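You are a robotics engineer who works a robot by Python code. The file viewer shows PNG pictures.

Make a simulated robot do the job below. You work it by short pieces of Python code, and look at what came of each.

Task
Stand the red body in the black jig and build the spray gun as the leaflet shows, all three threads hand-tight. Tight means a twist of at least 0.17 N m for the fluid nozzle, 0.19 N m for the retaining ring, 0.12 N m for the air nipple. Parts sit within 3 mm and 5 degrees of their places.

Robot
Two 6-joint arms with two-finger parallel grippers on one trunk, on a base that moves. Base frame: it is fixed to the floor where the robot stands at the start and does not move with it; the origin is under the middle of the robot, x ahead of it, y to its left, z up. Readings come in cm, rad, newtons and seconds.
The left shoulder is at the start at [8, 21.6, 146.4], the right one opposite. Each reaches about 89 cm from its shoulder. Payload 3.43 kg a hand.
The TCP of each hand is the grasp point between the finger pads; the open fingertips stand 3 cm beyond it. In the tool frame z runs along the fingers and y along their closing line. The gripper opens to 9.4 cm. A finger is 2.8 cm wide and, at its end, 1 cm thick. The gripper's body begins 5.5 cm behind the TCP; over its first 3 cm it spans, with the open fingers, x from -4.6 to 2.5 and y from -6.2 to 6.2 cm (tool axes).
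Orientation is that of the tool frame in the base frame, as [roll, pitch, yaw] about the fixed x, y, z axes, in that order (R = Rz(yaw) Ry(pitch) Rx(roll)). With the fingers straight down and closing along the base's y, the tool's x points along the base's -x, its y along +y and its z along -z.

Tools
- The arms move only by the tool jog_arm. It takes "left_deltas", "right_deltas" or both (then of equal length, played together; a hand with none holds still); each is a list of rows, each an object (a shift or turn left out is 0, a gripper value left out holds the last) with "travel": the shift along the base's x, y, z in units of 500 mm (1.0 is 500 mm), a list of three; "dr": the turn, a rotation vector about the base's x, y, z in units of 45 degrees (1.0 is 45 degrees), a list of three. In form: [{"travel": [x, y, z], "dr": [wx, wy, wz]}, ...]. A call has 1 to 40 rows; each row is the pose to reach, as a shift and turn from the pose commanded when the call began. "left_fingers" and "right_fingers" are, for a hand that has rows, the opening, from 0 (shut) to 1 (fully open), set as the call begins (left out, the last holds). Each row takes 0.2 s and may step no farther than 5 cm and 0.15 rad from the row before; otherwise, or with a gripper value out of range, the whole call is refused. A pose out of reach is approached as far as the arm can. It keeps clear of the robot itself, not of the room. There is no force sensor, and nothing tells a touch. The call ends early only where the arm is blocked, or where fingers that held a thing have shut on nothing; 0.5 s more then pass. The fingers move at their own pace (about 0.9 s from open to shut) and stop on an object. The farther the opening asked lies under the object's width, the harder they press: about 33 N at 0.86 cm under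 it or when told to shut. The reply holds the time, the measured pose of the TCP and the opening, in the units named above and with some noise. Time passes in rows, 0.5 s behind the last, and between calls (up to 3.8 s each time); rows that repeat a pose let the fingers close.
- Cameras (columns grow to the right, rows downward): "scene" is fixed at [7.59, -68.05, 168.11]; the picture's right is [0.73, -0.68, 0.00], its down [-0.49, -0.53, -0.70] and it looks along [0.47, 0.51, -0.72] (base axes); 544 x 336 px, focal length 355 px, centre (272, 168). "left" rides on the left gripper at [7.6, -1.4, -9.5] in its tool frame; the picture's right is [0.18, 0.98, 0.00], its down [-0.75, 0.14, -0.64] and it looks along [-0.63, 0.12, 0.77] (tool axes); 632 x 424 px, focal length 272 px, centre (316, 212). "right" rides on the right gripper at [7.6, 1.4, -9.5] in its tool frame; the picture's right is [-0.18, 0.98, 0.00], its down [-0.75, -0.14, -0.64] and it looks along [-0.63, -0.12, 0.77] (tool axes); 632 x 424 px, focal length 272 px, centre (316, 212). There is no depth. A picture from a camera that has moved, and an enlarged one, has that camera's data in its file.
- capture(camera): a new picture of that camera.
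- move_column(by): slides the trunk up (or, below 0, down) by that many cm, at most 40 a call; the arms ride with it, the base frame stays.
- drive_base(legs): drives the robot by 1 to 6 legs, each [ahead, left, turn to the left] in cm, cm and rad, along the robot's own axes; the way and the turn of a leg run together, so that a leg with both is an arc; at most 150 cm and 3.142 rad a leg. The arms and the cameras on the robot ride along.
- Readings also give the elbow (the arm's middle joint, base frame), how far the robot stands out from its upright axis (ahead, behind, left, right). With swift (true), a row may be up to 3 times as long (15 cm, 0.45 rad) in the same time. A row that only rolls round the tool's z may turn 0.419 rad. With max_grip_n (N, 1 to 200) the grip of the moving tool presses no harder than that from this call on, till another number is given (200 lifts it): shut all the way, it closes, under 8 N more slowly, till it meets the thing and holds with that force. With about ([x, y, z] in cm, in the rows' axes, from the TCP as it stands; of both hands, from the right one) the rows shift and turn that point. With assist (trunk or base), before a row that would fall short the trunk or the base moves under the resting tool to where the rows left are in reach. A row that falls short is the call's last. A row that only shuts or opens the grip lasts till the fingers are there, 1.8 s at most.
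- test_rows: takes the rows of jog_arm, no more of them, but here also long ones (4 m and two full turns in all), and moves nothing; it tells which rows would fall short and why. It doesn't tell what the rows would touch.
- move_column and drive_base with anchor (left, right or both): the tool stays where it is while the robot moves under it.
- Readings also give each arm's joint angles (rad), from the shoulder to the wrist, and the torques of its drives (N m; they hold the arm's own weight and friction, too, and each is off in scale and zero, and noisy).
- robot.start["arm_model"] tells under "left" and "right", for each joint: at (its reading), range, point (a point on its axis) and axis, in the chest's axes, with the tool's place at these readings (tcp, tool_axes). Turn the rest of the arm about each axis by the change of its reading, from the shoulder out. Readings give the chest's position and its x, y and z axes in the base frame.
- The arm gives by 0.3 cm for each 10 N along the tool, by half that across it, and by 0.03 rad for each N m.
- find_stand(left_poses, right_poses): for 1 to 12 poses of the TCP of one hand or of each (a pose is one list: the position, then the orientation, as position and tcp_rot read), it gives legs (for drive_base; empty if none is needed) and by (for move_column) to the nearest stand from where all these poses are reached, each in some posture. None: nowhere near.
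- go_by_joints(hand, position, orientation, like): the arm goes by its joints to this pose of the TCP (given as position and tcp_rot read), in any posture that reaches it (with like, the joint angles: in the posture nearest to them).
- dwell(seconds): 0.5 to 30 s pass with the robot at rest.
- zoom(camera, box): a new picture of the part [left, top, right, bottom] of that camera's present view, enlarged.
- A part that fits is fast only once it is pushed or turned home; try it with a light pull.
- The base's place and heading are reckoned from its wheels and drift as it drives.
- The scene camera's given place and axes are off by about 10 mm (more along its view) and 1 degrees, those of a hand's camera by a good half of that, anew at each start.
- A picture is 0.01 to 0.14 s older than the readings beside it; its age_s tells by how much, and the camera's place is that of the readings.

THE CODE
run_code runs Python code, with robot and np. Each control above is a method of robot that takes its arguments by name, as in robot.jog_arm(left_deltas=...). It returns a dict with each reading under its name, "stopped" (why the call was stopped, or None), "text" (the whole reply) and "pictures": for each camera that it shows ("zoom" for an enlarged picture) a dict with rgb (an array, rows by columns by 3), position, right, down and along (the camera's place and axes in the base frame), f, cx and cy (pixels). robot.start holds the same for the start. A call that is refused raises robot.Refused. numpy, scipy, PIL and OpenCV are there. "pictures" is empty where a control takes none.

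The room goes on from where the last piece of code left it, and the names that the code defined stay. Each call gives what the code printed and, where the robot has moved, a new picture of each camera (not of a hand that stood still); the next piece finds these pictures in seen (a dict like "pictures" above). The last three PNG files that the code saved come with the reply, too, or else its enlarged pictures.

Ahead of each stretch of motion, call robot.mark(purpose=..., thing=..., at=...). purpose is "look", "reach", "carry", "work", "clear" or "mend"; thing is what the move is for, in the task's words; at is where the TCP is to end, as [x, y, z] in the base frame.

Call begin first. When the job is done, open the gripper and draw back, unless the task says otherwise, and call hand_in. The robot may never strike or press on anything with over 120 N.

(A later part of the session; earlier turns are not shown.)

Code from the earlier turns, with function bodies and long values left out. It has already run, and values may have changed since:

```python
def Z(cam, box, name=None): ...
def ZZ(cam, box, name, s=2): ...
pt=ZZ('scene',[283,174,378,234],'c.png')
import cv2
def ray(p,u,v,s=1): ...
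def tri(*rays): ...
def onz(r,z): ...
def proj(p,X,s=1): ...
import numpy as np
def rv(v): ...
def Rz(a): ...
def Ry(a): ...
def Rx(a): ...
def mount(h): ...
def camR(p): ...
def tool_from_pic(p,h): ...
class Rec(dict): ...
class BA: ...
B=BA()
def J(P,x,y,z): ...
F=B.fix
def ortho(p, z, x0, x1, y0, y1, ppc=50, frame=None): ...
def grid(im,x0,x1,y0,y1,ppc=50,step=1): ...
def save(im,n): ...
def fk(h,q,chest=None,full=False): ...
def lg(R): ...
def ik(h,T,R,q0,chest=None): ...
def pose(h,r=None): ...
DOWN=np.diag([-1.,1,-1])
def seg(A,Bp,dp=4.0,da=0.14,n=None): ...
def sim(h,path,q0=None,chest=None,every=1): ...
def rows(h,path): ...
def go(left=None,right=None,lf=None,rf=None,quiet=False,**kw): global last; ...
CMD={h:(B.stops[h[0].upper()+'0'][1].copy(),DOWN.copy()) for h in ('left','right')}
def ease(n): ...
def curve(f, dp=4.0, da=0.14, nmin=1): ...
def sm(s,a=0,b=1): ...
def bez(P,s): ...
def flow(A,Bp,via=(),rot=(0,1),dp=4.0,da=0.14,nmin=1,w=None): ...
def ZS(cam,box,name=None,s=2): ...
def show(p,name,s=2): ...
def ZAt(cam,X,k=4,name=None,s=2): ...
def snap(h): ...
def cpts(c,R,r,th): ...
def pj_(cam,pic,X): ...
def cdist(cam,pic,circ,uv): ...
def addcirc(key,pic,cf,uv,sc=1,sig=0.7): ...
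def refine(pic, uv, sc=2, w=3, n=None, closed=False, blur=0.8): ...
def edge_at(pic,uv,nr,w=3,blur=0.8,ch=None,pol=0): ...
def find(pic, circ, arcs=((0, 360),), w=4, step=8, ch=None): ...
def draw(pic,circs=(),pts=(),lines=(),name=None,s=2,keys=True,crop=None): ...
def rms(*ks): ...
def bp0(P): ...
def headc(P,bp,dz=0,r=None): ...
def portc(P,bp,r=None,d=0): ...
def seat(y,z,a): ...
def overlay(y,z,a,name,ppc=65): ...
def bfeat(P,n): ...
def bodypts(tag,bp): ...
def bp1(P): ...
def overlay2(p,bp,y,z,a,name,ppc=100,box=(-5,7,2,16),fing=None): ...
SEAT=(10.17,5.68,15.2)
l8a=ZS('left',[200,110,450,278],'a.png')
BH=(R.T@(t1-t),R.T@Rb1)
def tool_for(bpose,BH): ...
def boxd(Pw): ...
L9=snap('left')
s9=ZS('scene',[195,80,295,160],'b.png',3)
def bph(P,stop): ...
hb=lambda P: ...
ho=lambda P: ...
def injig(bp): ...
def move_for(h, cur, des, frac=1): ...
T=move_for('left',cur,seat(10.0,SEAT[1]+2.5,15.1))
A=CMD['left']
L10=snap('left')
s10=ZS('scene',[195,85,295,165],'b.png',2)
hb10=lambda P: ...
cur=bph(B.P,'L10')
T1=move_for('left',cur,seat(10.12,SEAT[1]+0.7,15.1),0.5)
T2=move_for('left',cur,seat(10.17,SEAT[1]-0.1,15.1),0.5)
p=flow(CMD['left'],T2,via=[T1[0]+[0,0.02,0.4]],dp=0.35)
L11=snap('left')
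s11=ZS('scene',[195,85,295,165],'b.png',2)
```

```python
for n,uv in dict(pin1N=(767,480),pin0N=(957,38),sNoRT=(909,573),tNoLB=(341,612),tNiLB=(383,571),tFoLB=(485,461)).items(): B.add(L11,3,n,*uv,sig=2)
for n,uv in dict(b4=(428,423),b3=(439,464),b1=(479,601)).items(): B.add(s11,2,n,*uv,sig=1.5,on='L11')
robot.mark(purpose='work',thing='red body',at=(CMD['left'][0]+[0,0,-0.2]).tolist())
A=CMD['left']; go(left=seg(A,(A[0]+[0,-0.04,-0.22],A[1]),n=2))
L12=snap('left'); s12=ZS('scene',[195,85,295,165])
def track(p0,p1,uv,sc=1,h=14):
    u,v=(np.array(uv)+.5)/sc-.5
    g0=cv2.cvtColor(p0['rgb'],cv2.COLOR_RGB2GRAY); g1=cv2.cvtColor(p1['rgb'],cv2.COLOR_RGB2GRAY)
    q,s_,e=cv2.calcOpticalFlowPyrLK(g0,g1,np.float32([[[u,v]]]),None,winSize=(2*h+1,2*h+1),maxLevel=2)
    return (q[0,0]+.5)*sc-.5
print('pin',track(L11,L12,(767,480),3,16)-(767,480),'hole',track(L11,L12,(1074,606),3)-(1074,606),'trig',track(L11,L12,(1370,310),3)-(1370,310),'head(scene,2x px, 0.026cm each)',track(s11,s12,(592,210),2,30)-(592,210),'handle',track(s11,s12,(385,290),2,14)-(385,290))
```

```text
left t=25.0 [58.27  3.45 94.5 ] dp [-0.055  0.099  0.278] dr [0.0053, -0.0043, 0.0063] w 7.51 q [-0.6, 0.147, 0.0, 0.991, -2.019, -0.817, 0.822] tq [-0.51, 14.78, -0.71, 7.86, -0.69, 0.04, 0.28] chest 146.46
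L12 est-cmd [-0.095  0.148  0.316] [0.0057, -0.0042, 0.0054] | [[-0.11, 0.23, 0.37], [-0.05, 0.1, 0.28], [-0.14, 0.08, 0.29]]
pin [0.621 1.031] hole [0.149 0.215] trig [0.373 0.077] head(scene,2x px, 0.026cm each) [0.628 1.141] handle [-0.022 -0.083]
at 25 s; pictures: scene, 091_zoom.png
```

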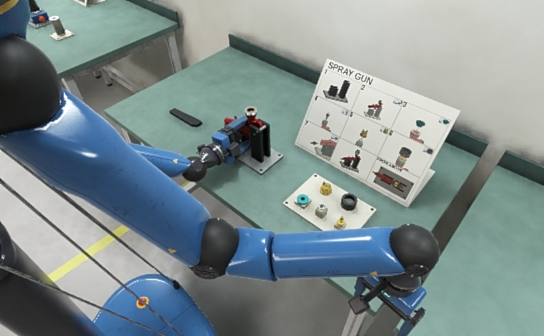

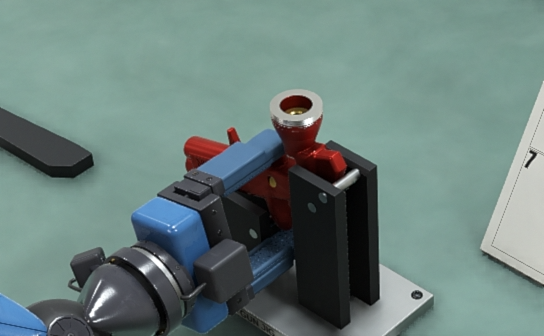

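```python
A=CMD['left']; RJ=Rz(B.P['jig'][3])
Pk=(J(B.P,-12,9,15.5),A[1])
robot.mark(purpose='clear',thing='red body',at=Pk[0].tolist())
A1=(A[0]+[0,0,0.22],A[1])
go(left=[A,(A[0]+[0,0,0.1],A[1]),A1],lf=8.5)
A2=(A1[0]+RJ@[-4.5,0,0],A[1])
p=[(A1[0]+RJ@[-x,0,0],A[1]) for x in (0.6,1.8,3.4,5.2)]
p+=flow(p[-1],Pk,via=[p[-1][0]+RJ@[-4,0,0]],dp=3.0)[1:]
go(left=p)
L13=snap('left')
Hd=J(B.P,0,-1.95,17.35)
l13=ZAt('left',Hd-[0,0,1],4,'a.png'); s13=ZS('scene',[205,98,295,154],'b.png',3)
```

```text
left t=26.2 [58.3  3.5 94.4] dp [-0.025  0.149 -0.042] dr [0.0016, 0.0012, -0.0019] w 8.47 q [-0.595, 0.138, 0.0, 1.009, -2.016, -0.799, 0.819] tq [-0.2, 13.14, -0.75, 7.83, -0.83, -0.21, 0.04] chest 146.38
left t=29.0 [ 47.28  11.59 101.68] dp [-0.014  0.27  -0.085] dr [0.0014, 0.0031, -0.0024] w 8.47 q [-0.579, -0.328, 0.0, 1.728, -1.768, -0.703, 0.475] tq [-0.08, 4.71, -0.78, 8.41, -0.93, 0.08, 0.04] chest 146.38
L13 est-cmd [-0.037  0.197 -0.054] [0.0012, 0.0025, -0.0029] | [[0.02, 0.21, -0.05], [-0.01, 0.27, -0.08], [-0.21, 0.03, 0.0]]
at 29 s; pictures: scene, left, a.png, b.png
```

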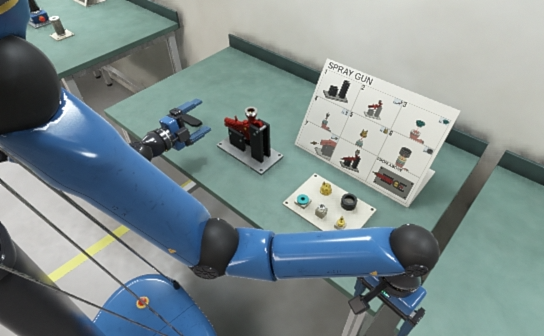

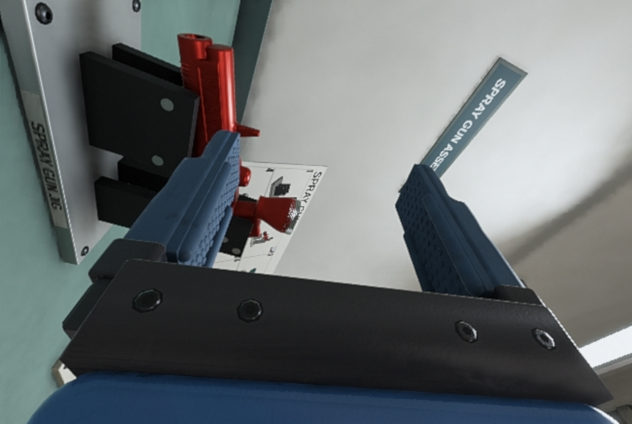

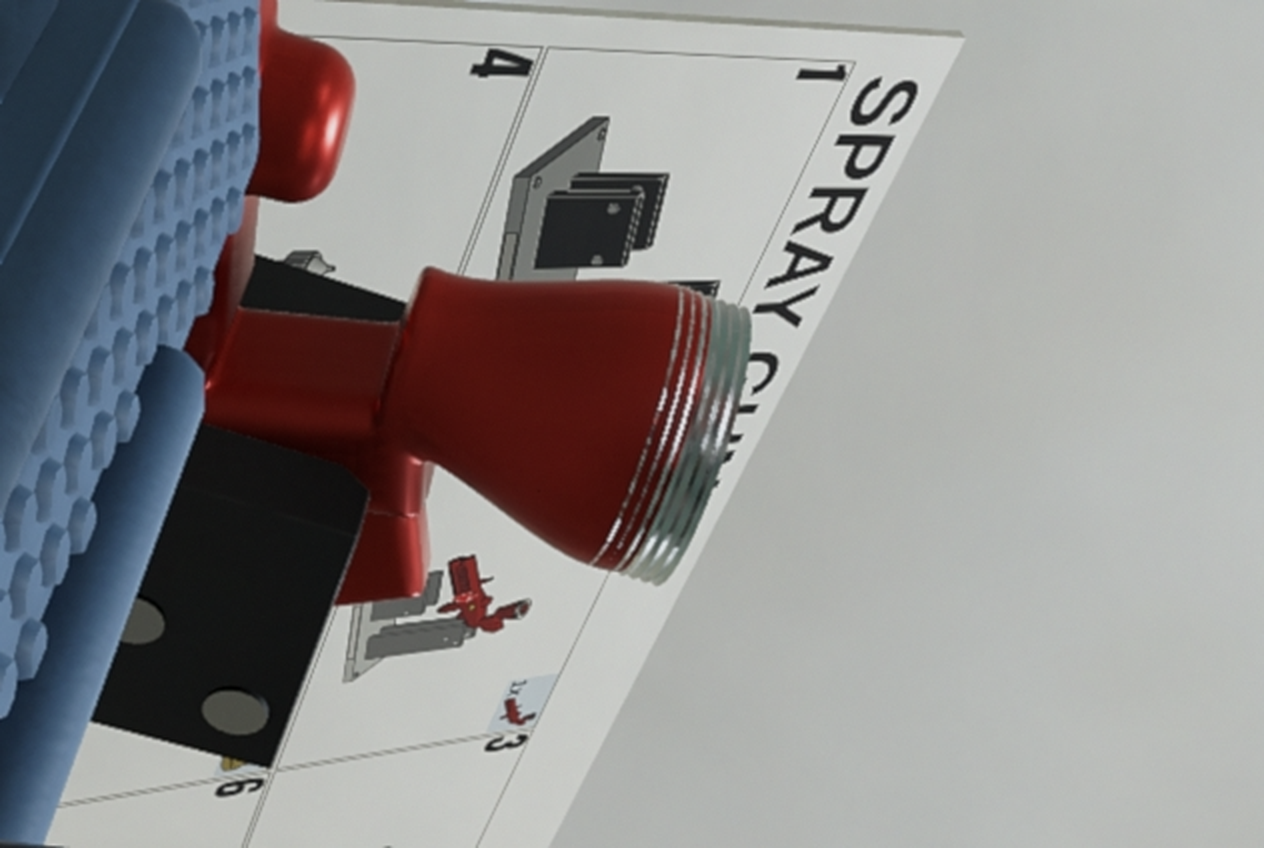

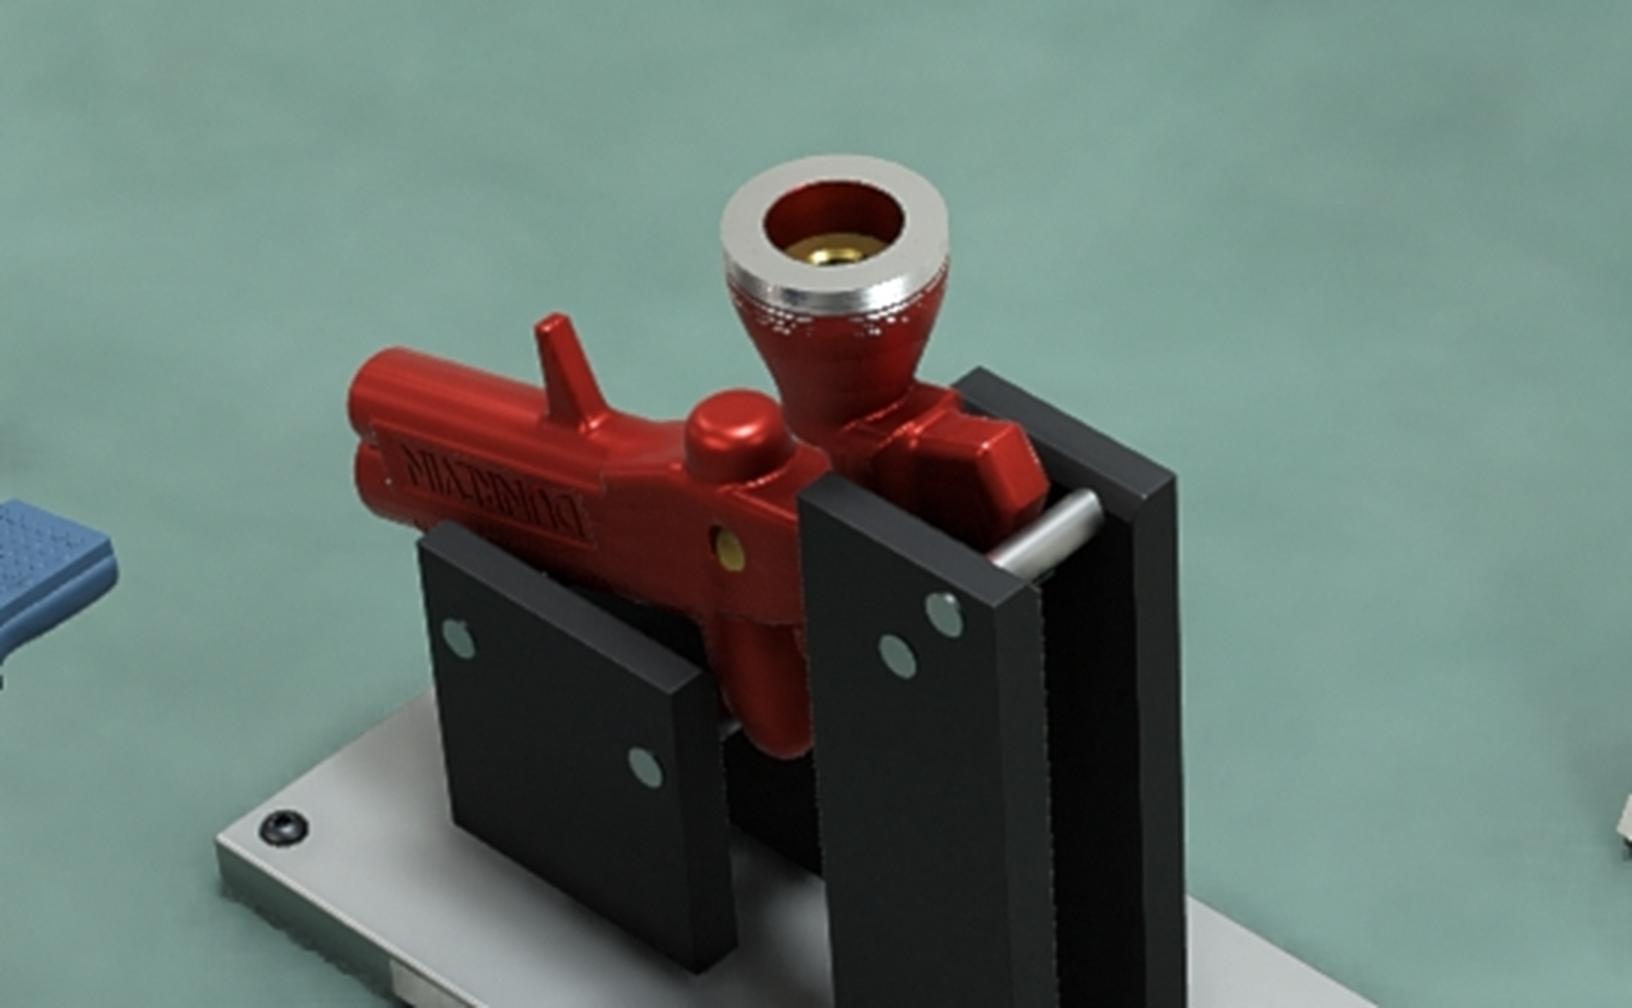

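```python
l13b=ZS('left',[120,10,290,124],'a.png'); l13c=ZS('left',[0,0,300,201],'b.png'); l13d=ZS('left',[0,150,220,298],'c.png')
```

```text
at 29 s; pictures: a.png, b.png, c.png
```

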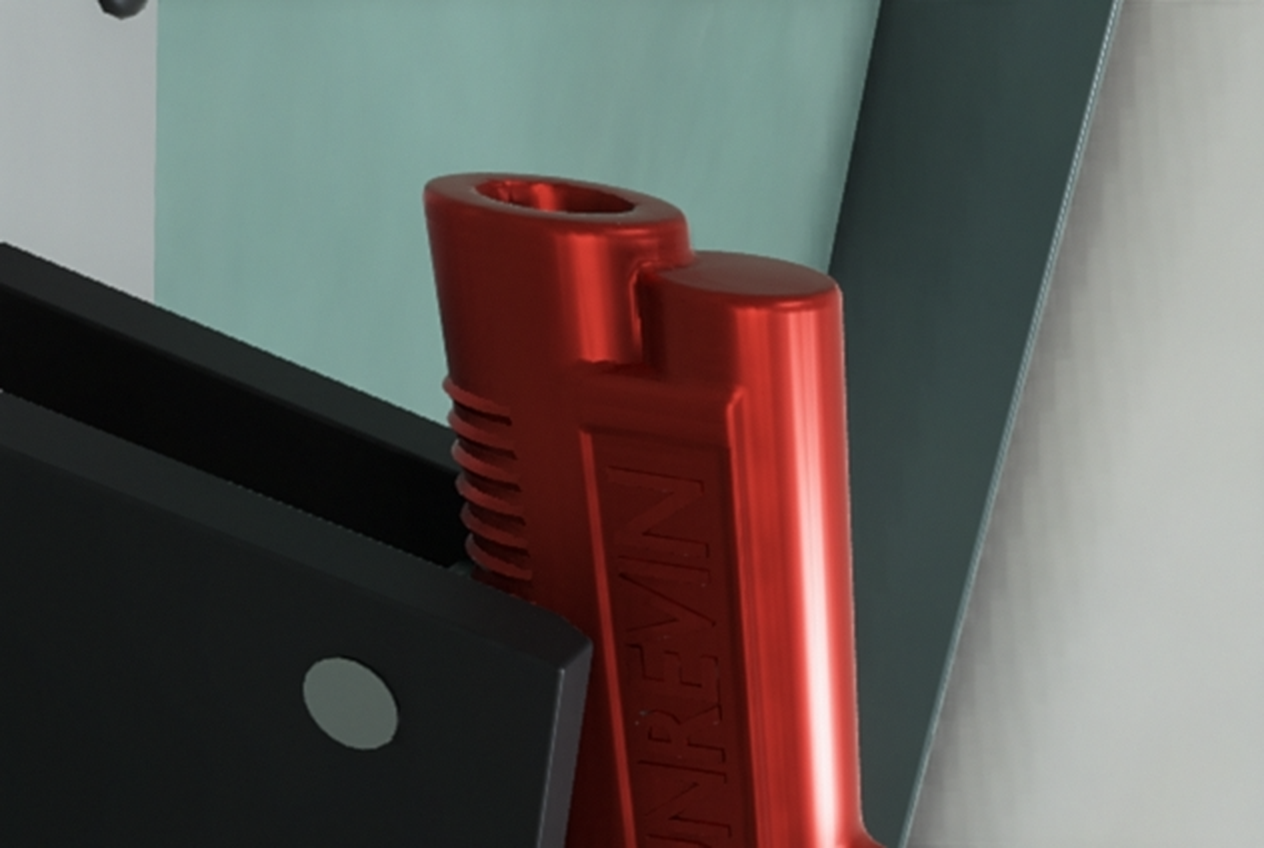

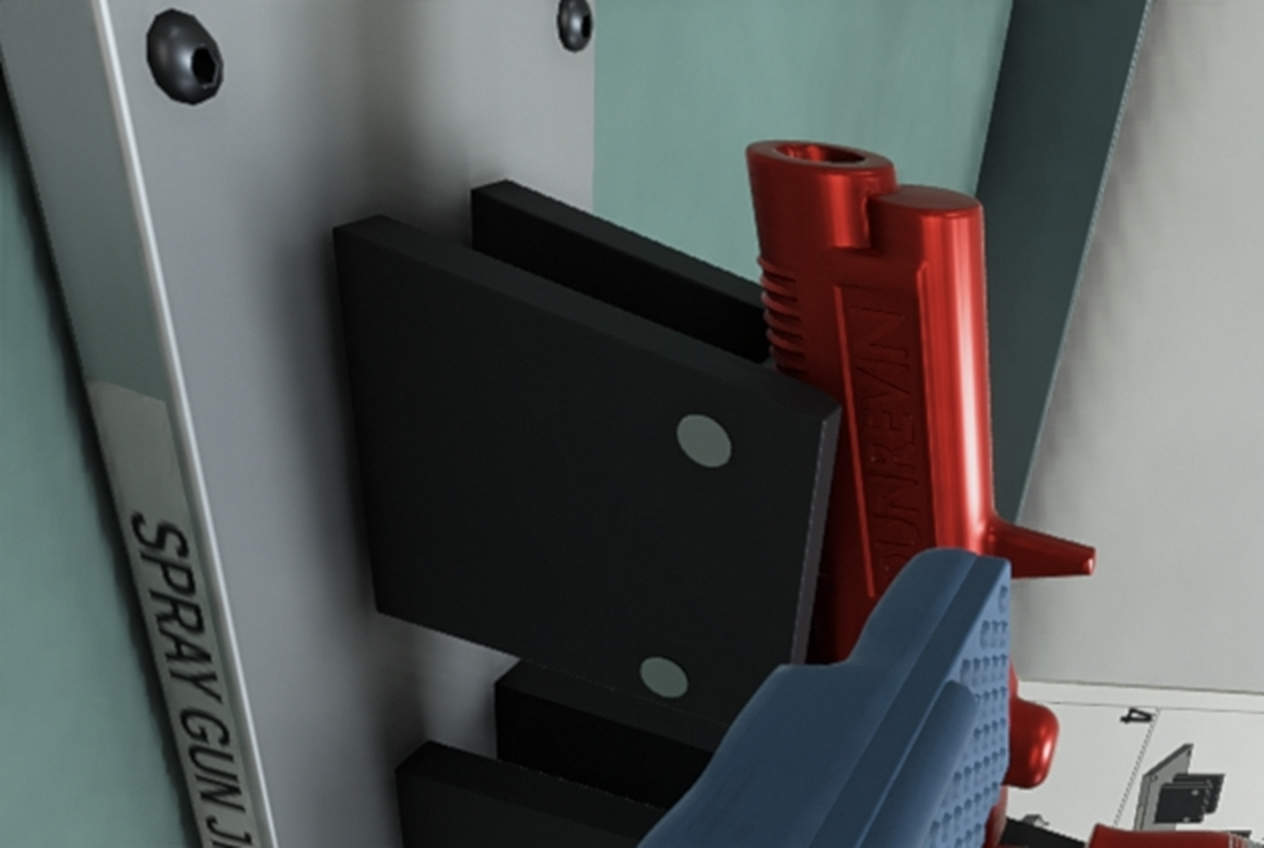

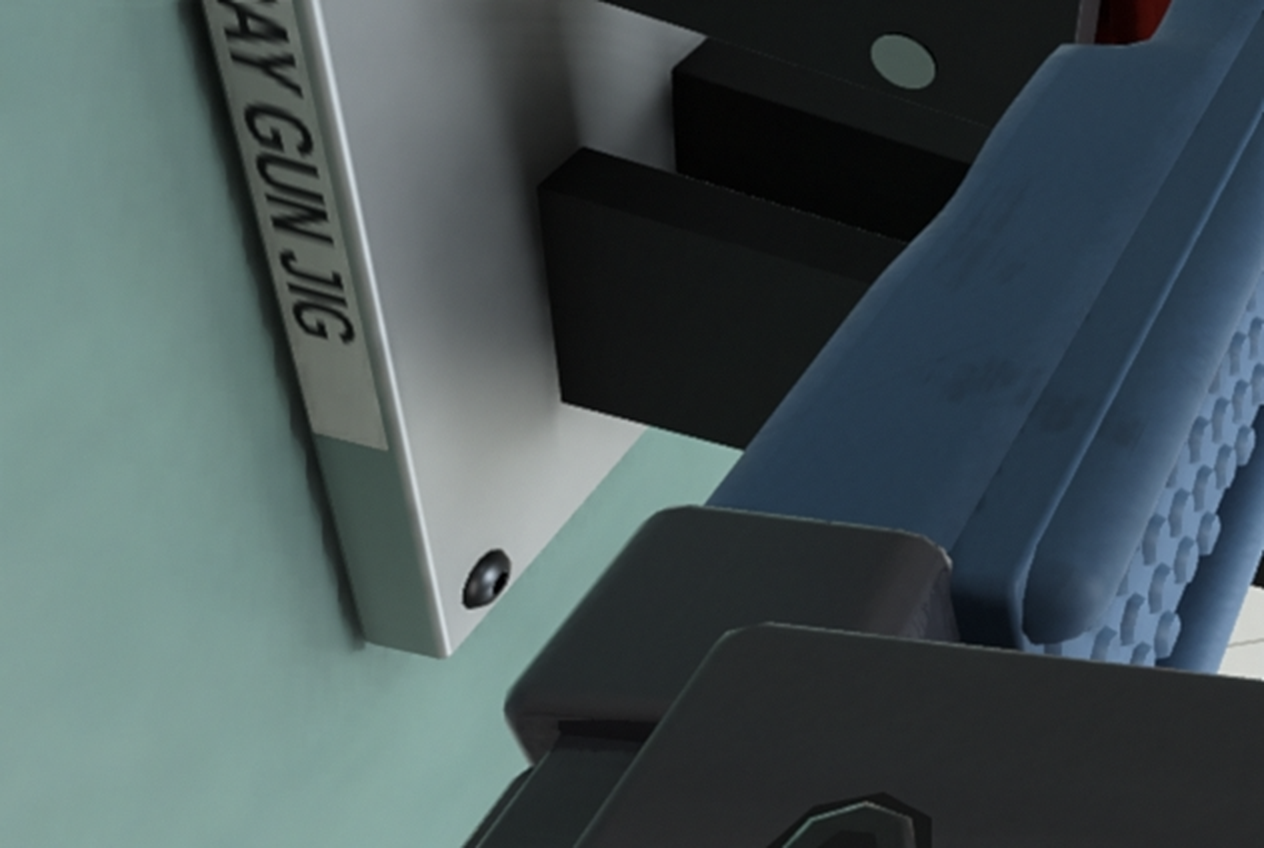

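```python
for n,uv in dict(pin0N=(704,440),pin1N=(664,677),sNoLT=(823,421),sNoLB=(333,229),sNiLB=(381,215),sFiLB=(471,190),sFoLB=(506,180),sNoRB=(377,611)).items(): B.add(l13c,2,n,*uv,sig=2)
for n,uv in dict(tNoLB=(538,186),tNiLB=(583,148),tFiLB=(672,70),tNoRB=(562,402)).items(): B.add(l13d,2,n,*uv,sig=2.5)
for n,uv in dict(pin3N=(235,712),tNoRT=(268,769)).items(): B.add(l13,2,n,*uv,sig=2.5)
B.par('table',[-1.1]); B.pts['plNRb']=lambda P:J(P,-P['jpl'][0],-P['jpl'][1],P['table'][0]); B.add(l13d,2,'plNRb',366,642,sig=4); B.add(l13d,2,'plNR',446,657,sig=4)
B.par('b2',[0,10.2,5.7,0,0,0],[0.2,0.5,0.5,0.03,0.02,0.02])
def bpj(P,k='b2'): b=P[k]; return J(P,*b[:3]),Rz(P['jig'][3])@rv(b[3:])@Rx(-np.radians(15))
bodypts('_2',bpj); B.add(s13,3,'hole_2',726,549,sig=2.5); B.add(l13b,2,'label3_2',582,428,sig=4); B.add(l13b,2,'label4_2',729,445,sig=5)
addcirc('port13',l13b,lambda P:portc(P,bpj(P)),[(475,188),(485,181),(510,179),(545,182),(585,188),(620,197),(635,206),(622,212),(590,213),(550,211),(510,204),(485,196)],2,1)
hb2=lambda P:headc(P,bpj(P),0,P['bore'][0]); ho2=lambda P:headc(P,bpj(P))
addcirc('s13bore',s13,hb2,find(s13,hb2(B.P),w=4,step=15)); addcirc('s13h',s13,ho2,find(s13,ho2(B.P),[(185,355)],w=4,step=15))
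addcirc('l13h',l13,ho2,[(749,308),(752,330),(748,360),(738,410),(722,470),(700,525),(680,562),(664,583)],2,1)
B.solve(); B.show('b2','bg','bore','jig','table','pins','left_t','n_L13'); rms(); injig(bpj(B.P)); c,Rh,_=headc(B.P,bpj(B.P)); print(c,Rh[:,2])
B.show('p_niptop','p_nzb1','p_nzb2','p_nb1')
for n,uv,z in [('baffle',(234,277),87.6),('nozzle',(449,364),89.4),('cap',(499,134),88.2),('ring',(757,282),88.8)]: print(n,onz(ray(F(pt),*uv,2),z))
draw(l13,name='a.png');
```

```text
cost 163.4 nobs 326 it 5
b2 [-0.0116, 10.3264, 5.7318, 0.0127, 0.0049, 0.0019] +- [0.0839, 0.0317, 0.0312, 0.0037, 0.0071, 0.0079]
bg [-14.7542, 8.1095, 0.2453, 1.8875, 0.653] +- [0.0342, 0.0458, 0.0078, 0.014, 0.006]
bore [1.1498] +- [0.0122]
jig [60.2071, 3.7121, 86.2688, 0.1108] +- [0.0194, 0.0245, 0.0216, 0.0011]
table [-1.1826] +- [0.0576]
pins [6.1499, 5.2323, 1.3104, 4.8286, -5.2778, 11.1399, -6.5078, 12.7521] +- [0.0248, 0.0193, 0.0241, 0.0149, 0.0631, 0.0674, 0.0418, 0.0315]
left_t [-0.4726, -0.3969, 0.3131] +- [0.017, 0.0091, 0.0213]
n_L13 [-0.0087, -0.0181, 0.0264, -0.0008, 0.0, -0.0001] +- [0.0249, 0.0222, 0.0228, 0.0008, 0.0009, 0.0009]
port1 14 rms px 0.58 | h1 10 rms px 0.37 | h0 8 rms px 0.76 | hs 7 rms px 1.15 | port2 24 rms px 0.77 | s9bore 24 rms px 0.29 | s9h 11 rms px 0.11 | s10bore 24 rms px 0.52 | port13 12 rms px 0.32 | s13bore 24 rms px 0.83 | s13h 11 rms px 0.10 | l13h 8 rms px 0.38 | 
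port [-0.012 10.326  5.732] head [ 0.068 -1.973 17.228] rot deg [0.929 0.28  0.108]
[ 60.493   1.758 103.497] [0.004 0.004 1.   ]
p_niptop [58.7923, -37.0995, 90.2929] +- [0.1431, 0.099, 0.1792]
p_nzb1 [57.0993, -31.8989, 85.6297] +- [0.1392, 0.1232, 0.2074]
p_nzb2 [57.0853, -31.8908, 88.1362] +- [0.1304, 0.1141, 0.1831]
p_nb1 [57.4805, -35.9339, 86.9306] +- [0.1475, 0.1132, 0.2084]
baffle [ 57.284 -24.117  87.6  ]
nozzle [ 58.08  -30.645  89.4  ]
cap [ 65.543 -25.803  88.2  ]
ring [ 66.143 -33.903  88.8  ]
at 29 s; pictures: a.png
```

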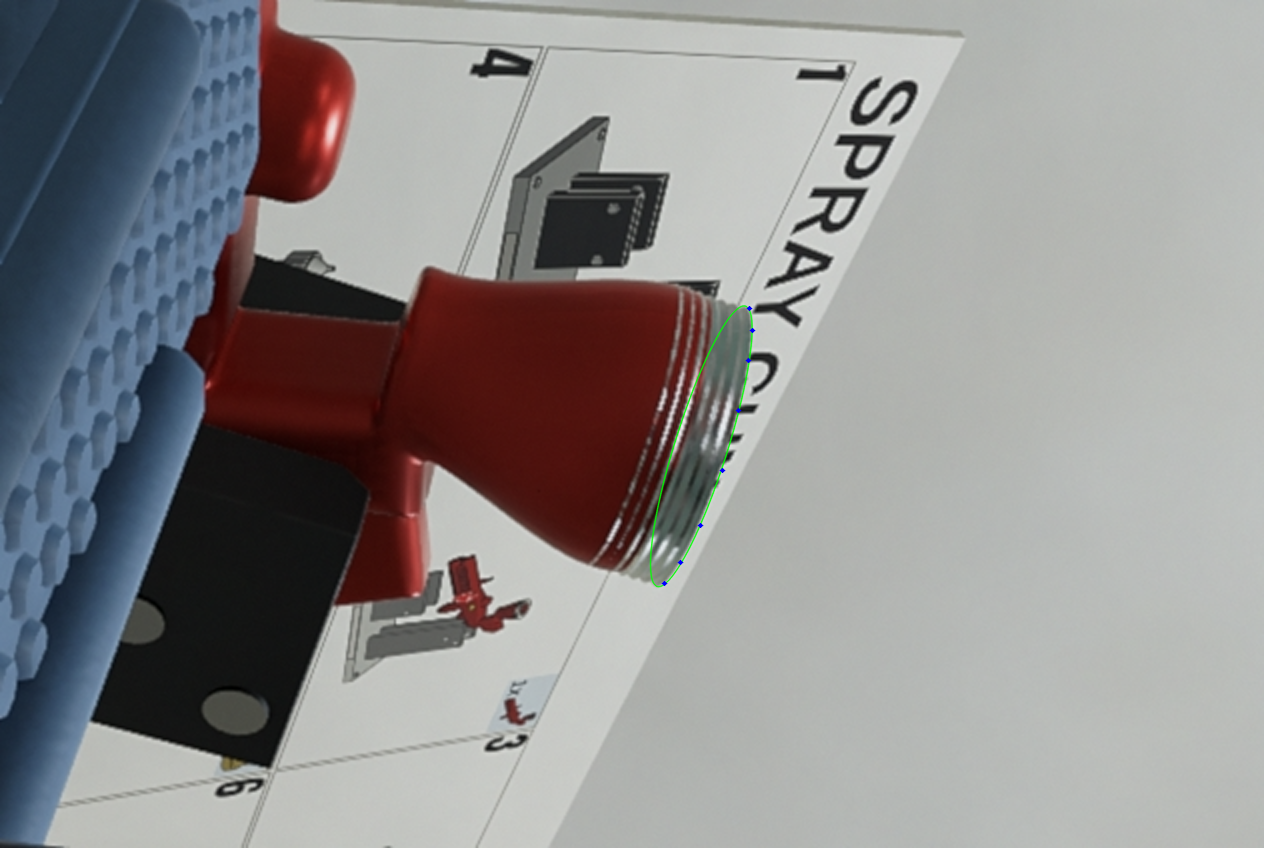

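```python
T=(np.array([57.3,-24.1,96.0]),DOWN.copy())
robot.mark(purpose='reach',thing='teal baffle',at=[57.3,-24.1,90.0])
go(right=flow(CMD['right'],T,via=[[55,-30,101]],dp=4.5),rf=6.0)
R1=snap('right'); show(R1,'a.png',3)
sr1=ZS('scene',[255,135,375,235],'b.png',3)
```

```text
right t=31.7 [ 57.49 -24.12  95.91] dp [ 0.19 -0.02 -0.09] dr [0.0006, -0.0, -0.0006] w 5.99 q [0.051, 0.403, 0.0, 1.342, 0.0, -1.747, -0.051] tq [0.7, 15.32, 0.54, 7.19, 0.26, 0.02, -0.06] chest 146.38
R1 est-cmd [ 0.166 -0.069 -0.1  ] [-0.0004, 0.0002, -0.0007] | [[0.21, -0.1, -0.1], [0.19, -0.02, -0.09], [0.03, -0.11, -0.11]]
at 32 s; pictures: scene, right, a.png, b.png
```

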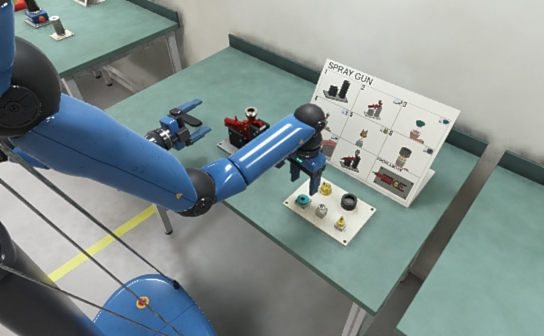

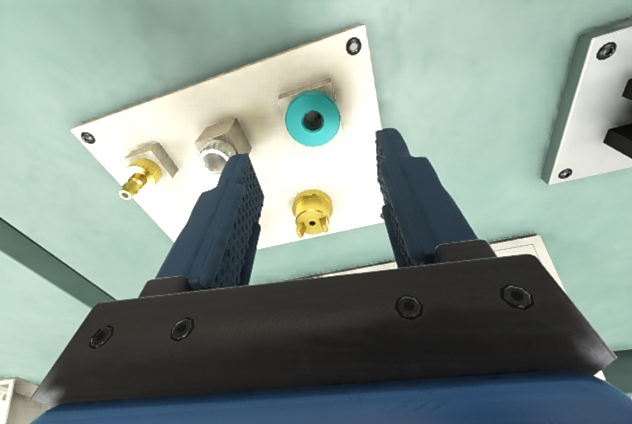

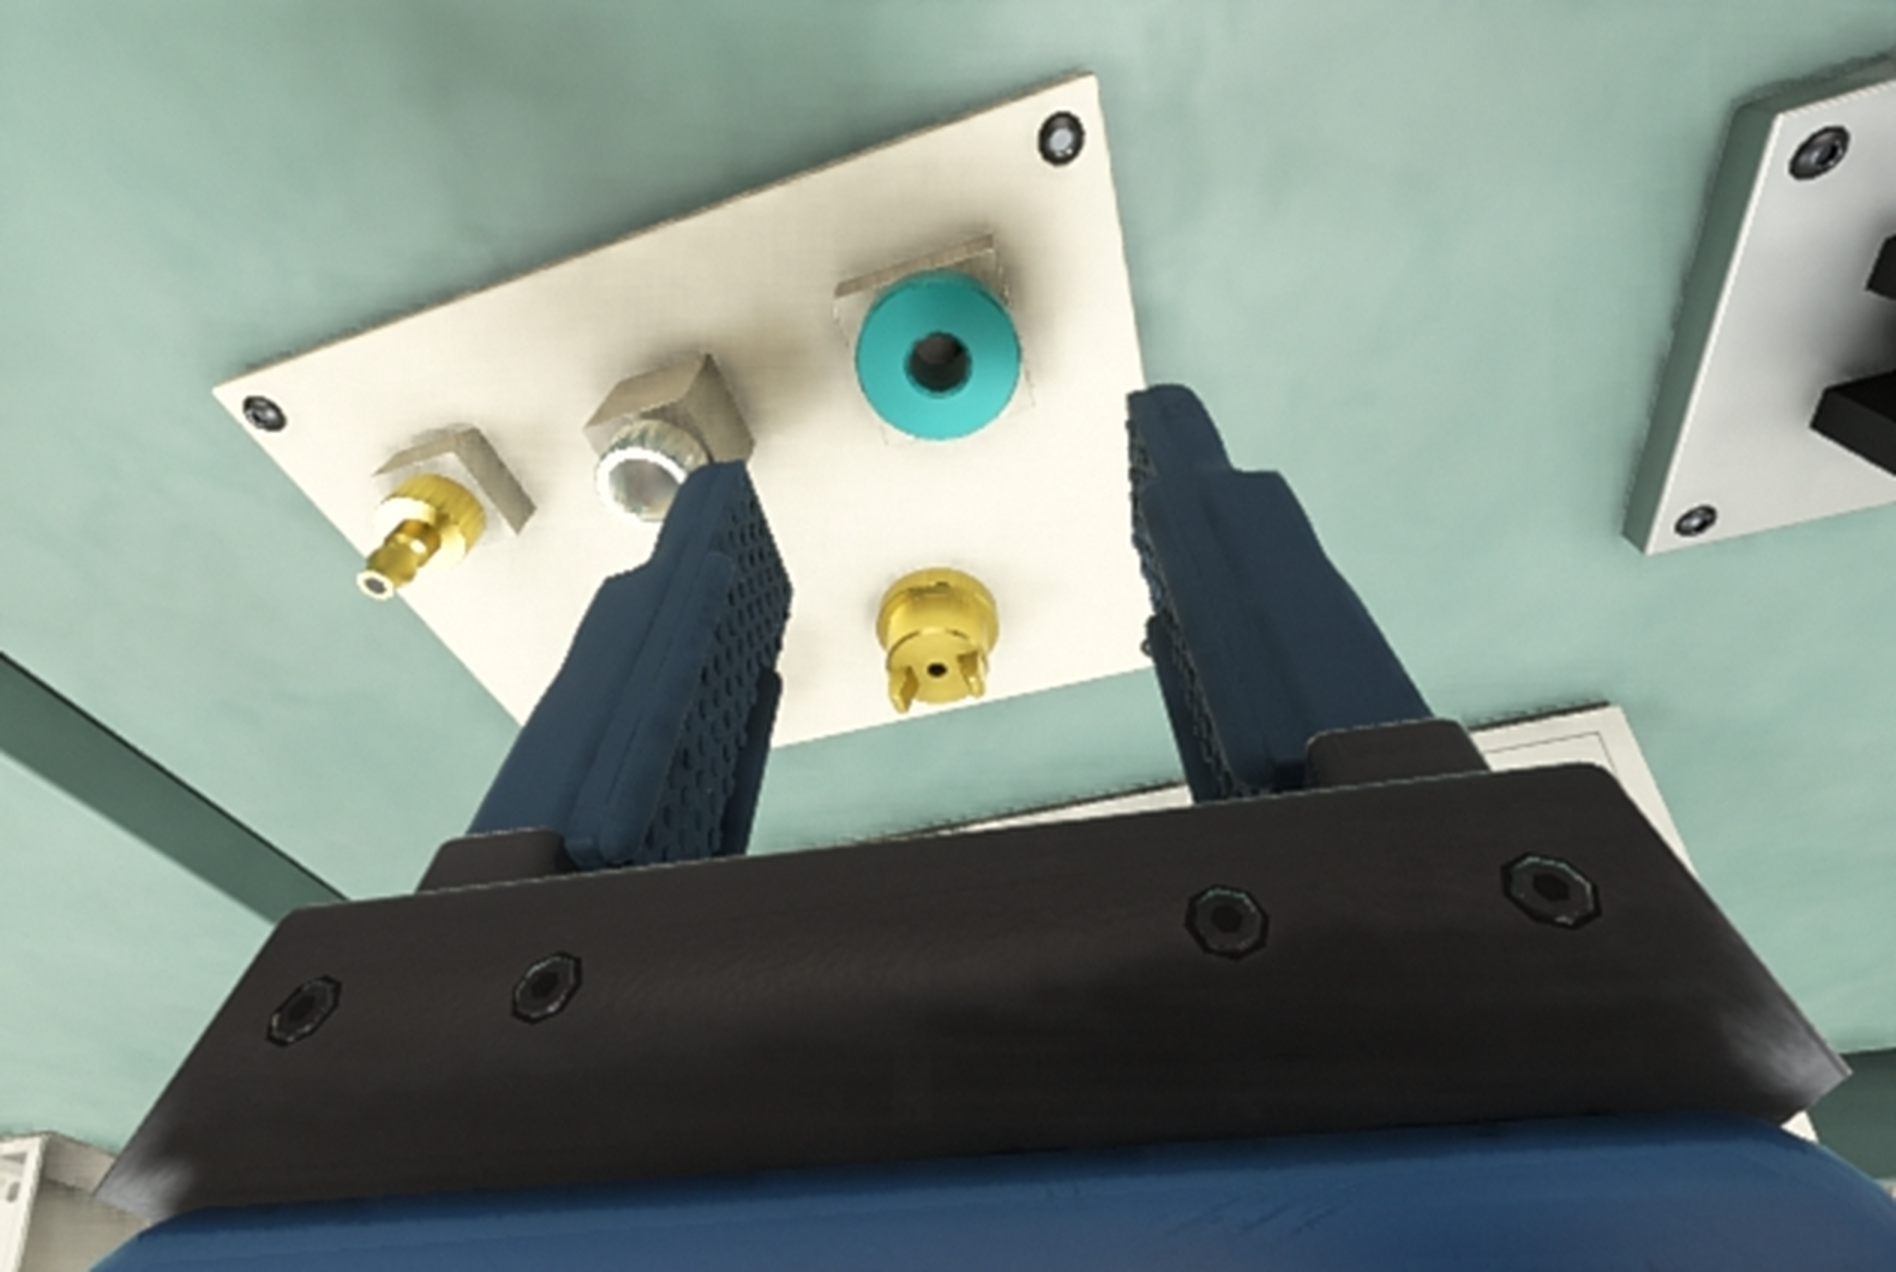

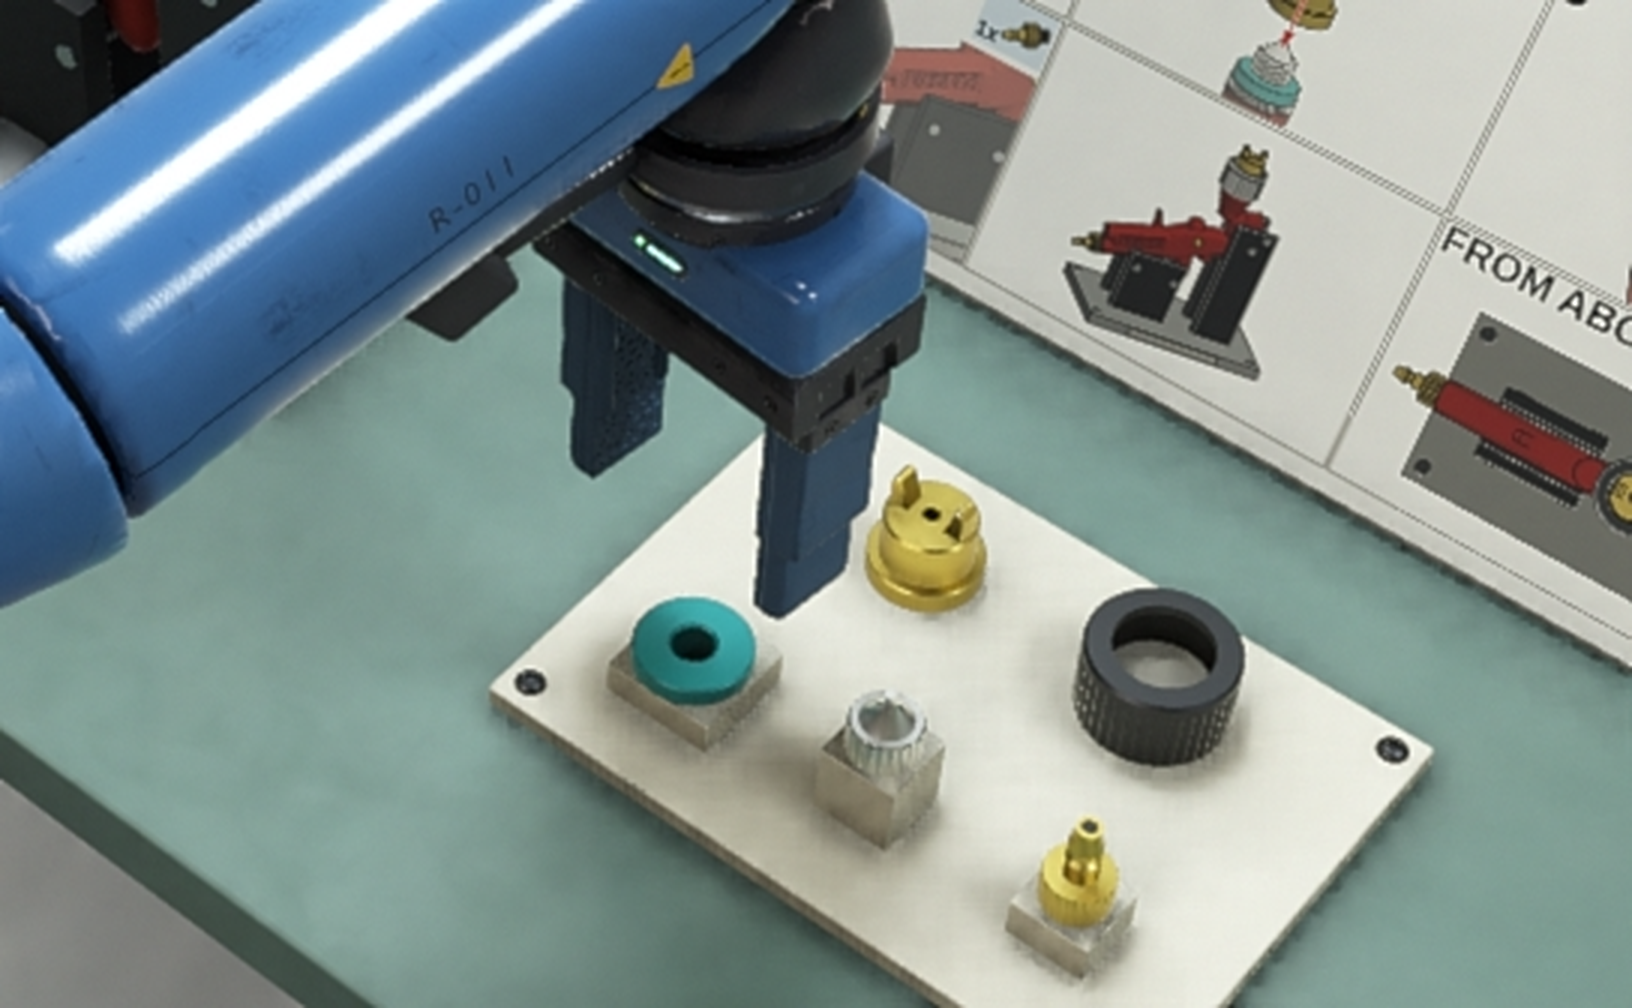

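```python
r1a=ZS('right',[210,20,420,161],'a.png'); r1b=ZS('right',[70,100,260,227],'b.png'); r1c=ZS('right',[255,175,370,252],'c.png')
```

```text
at 32 s; pictures: a.png, b.png, c.png
```

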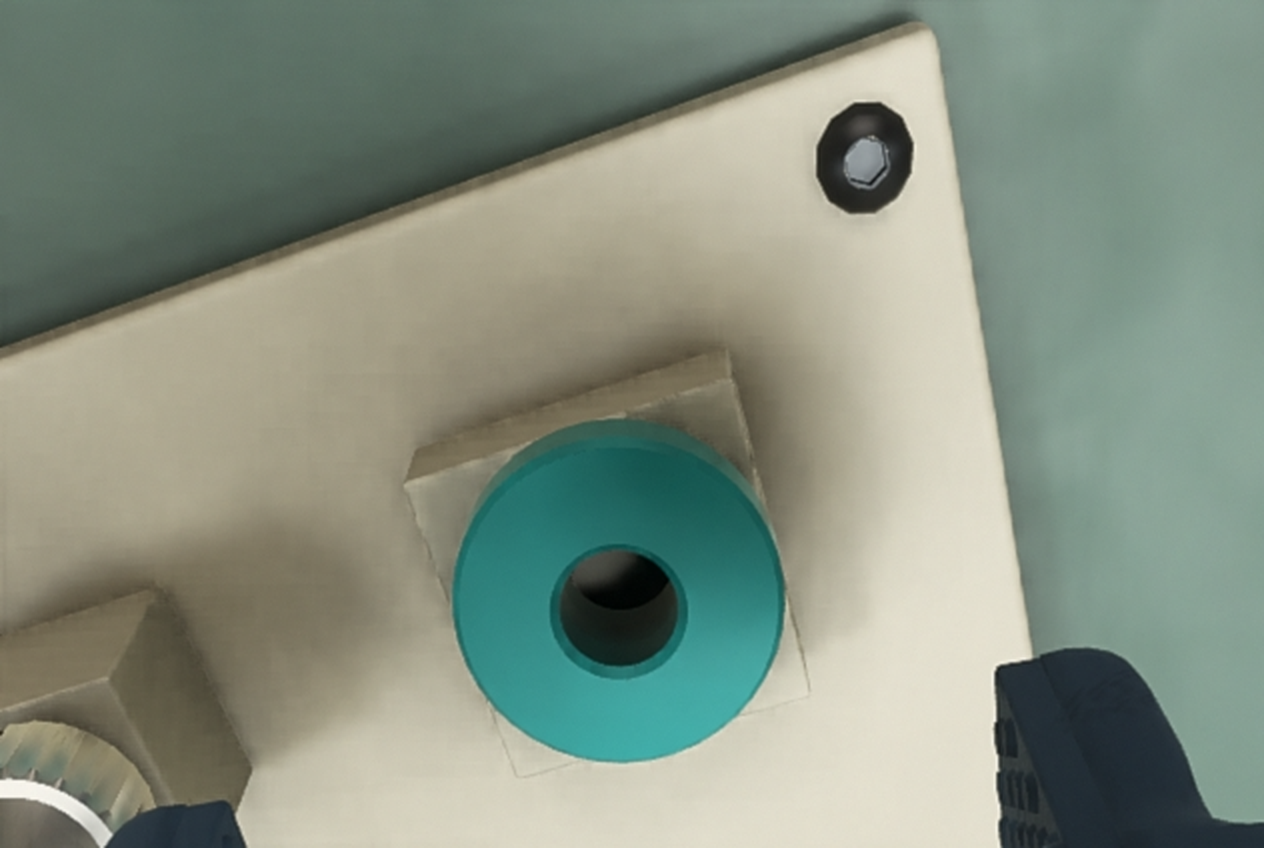

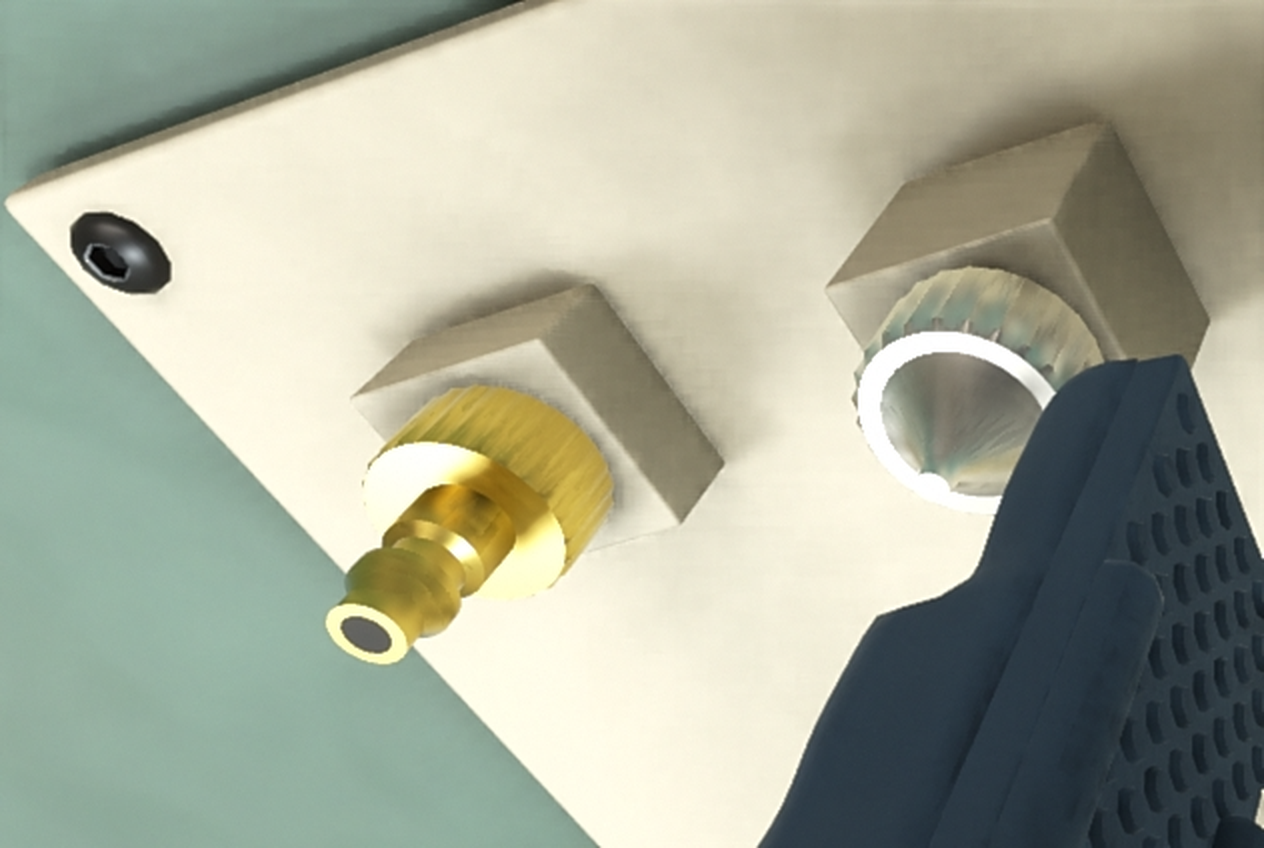

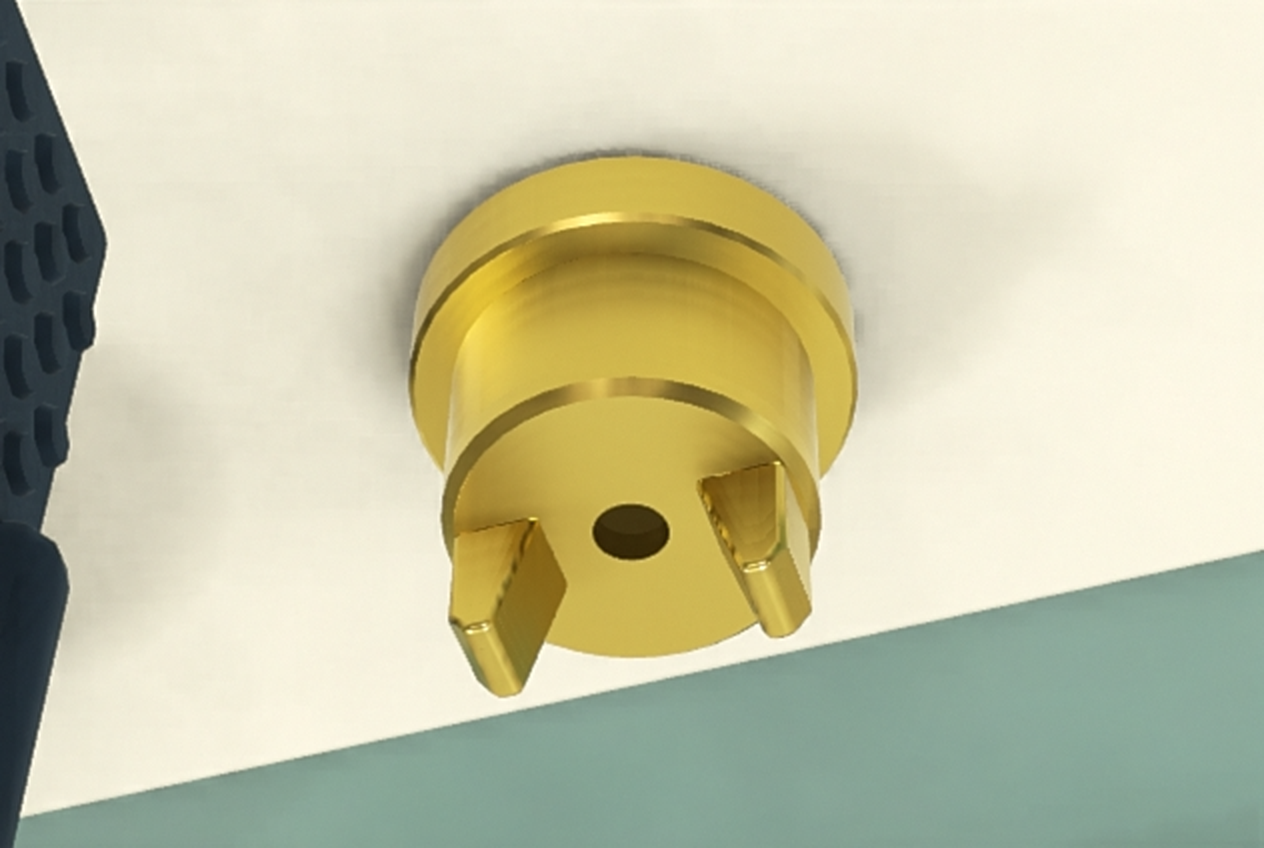

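```python
for n,a,p,b in [('tscr',(53,320),r1a,(865,159)),('nzb5',(374,398),r1b,(1050,220)),('caph',(499,134),r1c,(631,531)),('nztip',(453,336),r1b,(932,486)),('bb1',(140,301),r1a,(731,379)),('bb2',(248,370),r1a,(405,484)),('bb3',(333,293),r1a,(519,777))]:
    X,e=tri(ray(F(pt),*a,2),ray(F(p),*b,2)); print(n,X,e[0]); B.free(n,X); B.add(pt,2,n,*a); B.add(p,2,n,*b,sig=2.5)
for n,uv in dict(niptop=(366,634),nzb2=(827,288),nzb1=(905,185),nb1=(539,341)).items(): B.add(r1b,2,n,*uv,sig=2.5)
for n,uv in dict(scrNR=(1822,153),scrFR=(1696,521),tNoRB=(1866,289),tFiRB=(1827,389),tFoRB=(1811,425),plFR=(1646,554)).items(): B.add(R1,3,n,*uv,sig=2)
for n,uv in dict(s1=(769,404),s2=(720,366),s3=(599,278)).items(): B.add(sr1,3,n,*uv,sig=2,on='R1')
I3=np.eye(3)
def vc(k,ri,dz=None): # vertical-axis circle from params [x,y,z,r...]
    return lambda P:(P[k][:3]+np.array([0,0,0 if dz is None else P[k][dz]]),I3,P[k][ri])
X=tri(ray(F(pt),234,277,2),ray(F(r1a),619,612,2))[0]
B.par('baf',[*X,0.75,1.85,-0.05],[50,50,50,50,50,0.02])
addcirc('baf_r1i',r1a,vc('baf',3),refine(r1a,[(551,612),(570,563),(620,544),(668,563),(688,611),(668,660),(620,680),(571,660)]))
addcirc('baf_r1o',r1a,vc('baf',4,5),refine(r1a,[(453,605),(466,668),(502,720),(556,752),(620,763),(682,751),(735,718),(772,666),(785,600)]))
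addcirc('baf_si',pt,vc('baf',3),refine(pt,[(206,277),(214,261),(234,254),(255,261),(263,277),(255,293),(234,299),(214,293)],w=1))
addcirc('baf_so',pt,vc('baf',4,5),refine(pt,[(166,275),(172,254),(190,236),(212,228),(236,225),(260,229),(282,240),(298,257),(304,278)]))
B.solve(); B.show('right_t','right_r','scene_t','n_R1','baf','p_bb1','p_bb2','p_bb3','p_tscr','p_nztip','p_nzb2','p_nzb5','p_nzb3','p_nzb1','p_caph','p_niptop','p_nb1','jig'); rms('baf_r1i','baf_r1o','baf_si','baf_so')
```

```text
tscr [ 53.777 -21.103  86.054] 0.03885493671209965
nzb5 [ 56.585 -29.666  88.472] 0.05874494927649666
caph [ 65.371 -25.923  88.424] 0.006715512563930668
nztip [ 57.947 -30.771  90.787] 0.03842881153991995
bb1 [ 55.293 -22.739  87.056] 0.029213581271307864
bb2 [ 55.641 -26.279  87.198] 0.02749565563708455
bb3 [ 59.224 -25.912  87.003] 0.06132998656822618
cost 878.9 nobs 380 it 8
  res R1 tNoRB None [  8.731 -24.819]
right_t [-0.5632, -0.0779, 0.4477] +- [0.0183, 0.01, 0.0222]
right_r [-0.007, 0.0016, 0.0014] +- [0.0015, 0.001, 0.0009]
scene_t [-0.5515, -0.1687, 0.6015] +- [0.0803, 0.1001, 0.0767]
n_R1 [-0.039, 0.0305, -0.0094, 0.0001, 0.0003, -0.0001] +- [0.025, 0.026, 0.0266, 0.0009, 0.0009, 0.0009]
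baf [57.1693, -24.2365, 87.808, 0.7404, 1.7793, -0.0615] +- [0.0343, 0.0246, 0.0524, 0.0053, 0.0089, 0.017]
p_bb1 [55.2969, -22.699, 86.99] +- [0.0469, 0.0354, 0.0983]
p_bb2 [55.6482, -26.248, 87.128] +- [0.0439, 0.0323, 0.0809]
p_bb3 [59.267, -25.8768, 86.9072] +- [0.0571, 0.0344, 0.0893]
p_tscr [53.7699, -21.068, 86.0133] +- [0.0422, 0.0388, 0.1024]
p_nztip [57.9696, -30.7565, 90.7227] +- [0.0428, 0.0328, 0.0591]
p_nzb2 [56.879, -32.0744, 88.4311] +- [0.0376, 0.0331, 0.05]
p_nzb5 [56.6099, -29.6476, 88.4069] +- [0.0419, 0.0323, 0.0665]
p_nzb3 [59.31, -31.8202, 88.452] +- [0.0951, 0.0909, 0.109]
p_nzb1 [56.8896, -32.0754, 85.9422] +- [0.0397, 0.0341, 0.0551]
p_caph [65.4388, -25.8823, 88.2965] +- [0.068, 0.0304, 0.0766]
p_niptop [58.6728, -37.1678, 90.4754] +- [0.0392, 0.0354, 0.0454]
p_nb1 [57.3227, -36.0729, 87.2272] +- [0.0398, 0.0353, 0.0505]
jig [60.2146, 3.7126, 86.2628, 0.1109] +- [0.0185, 0.0225, 0.0211, 0.001]
baf_r1i 8 rms px 0.11 | baf_r1o 9 rms px 0.13 | baf_si 8 rms px 0.28 | baf_so 9 rms px 0.24 |
at 32 s; pictures: none, as the robot has not moved
```

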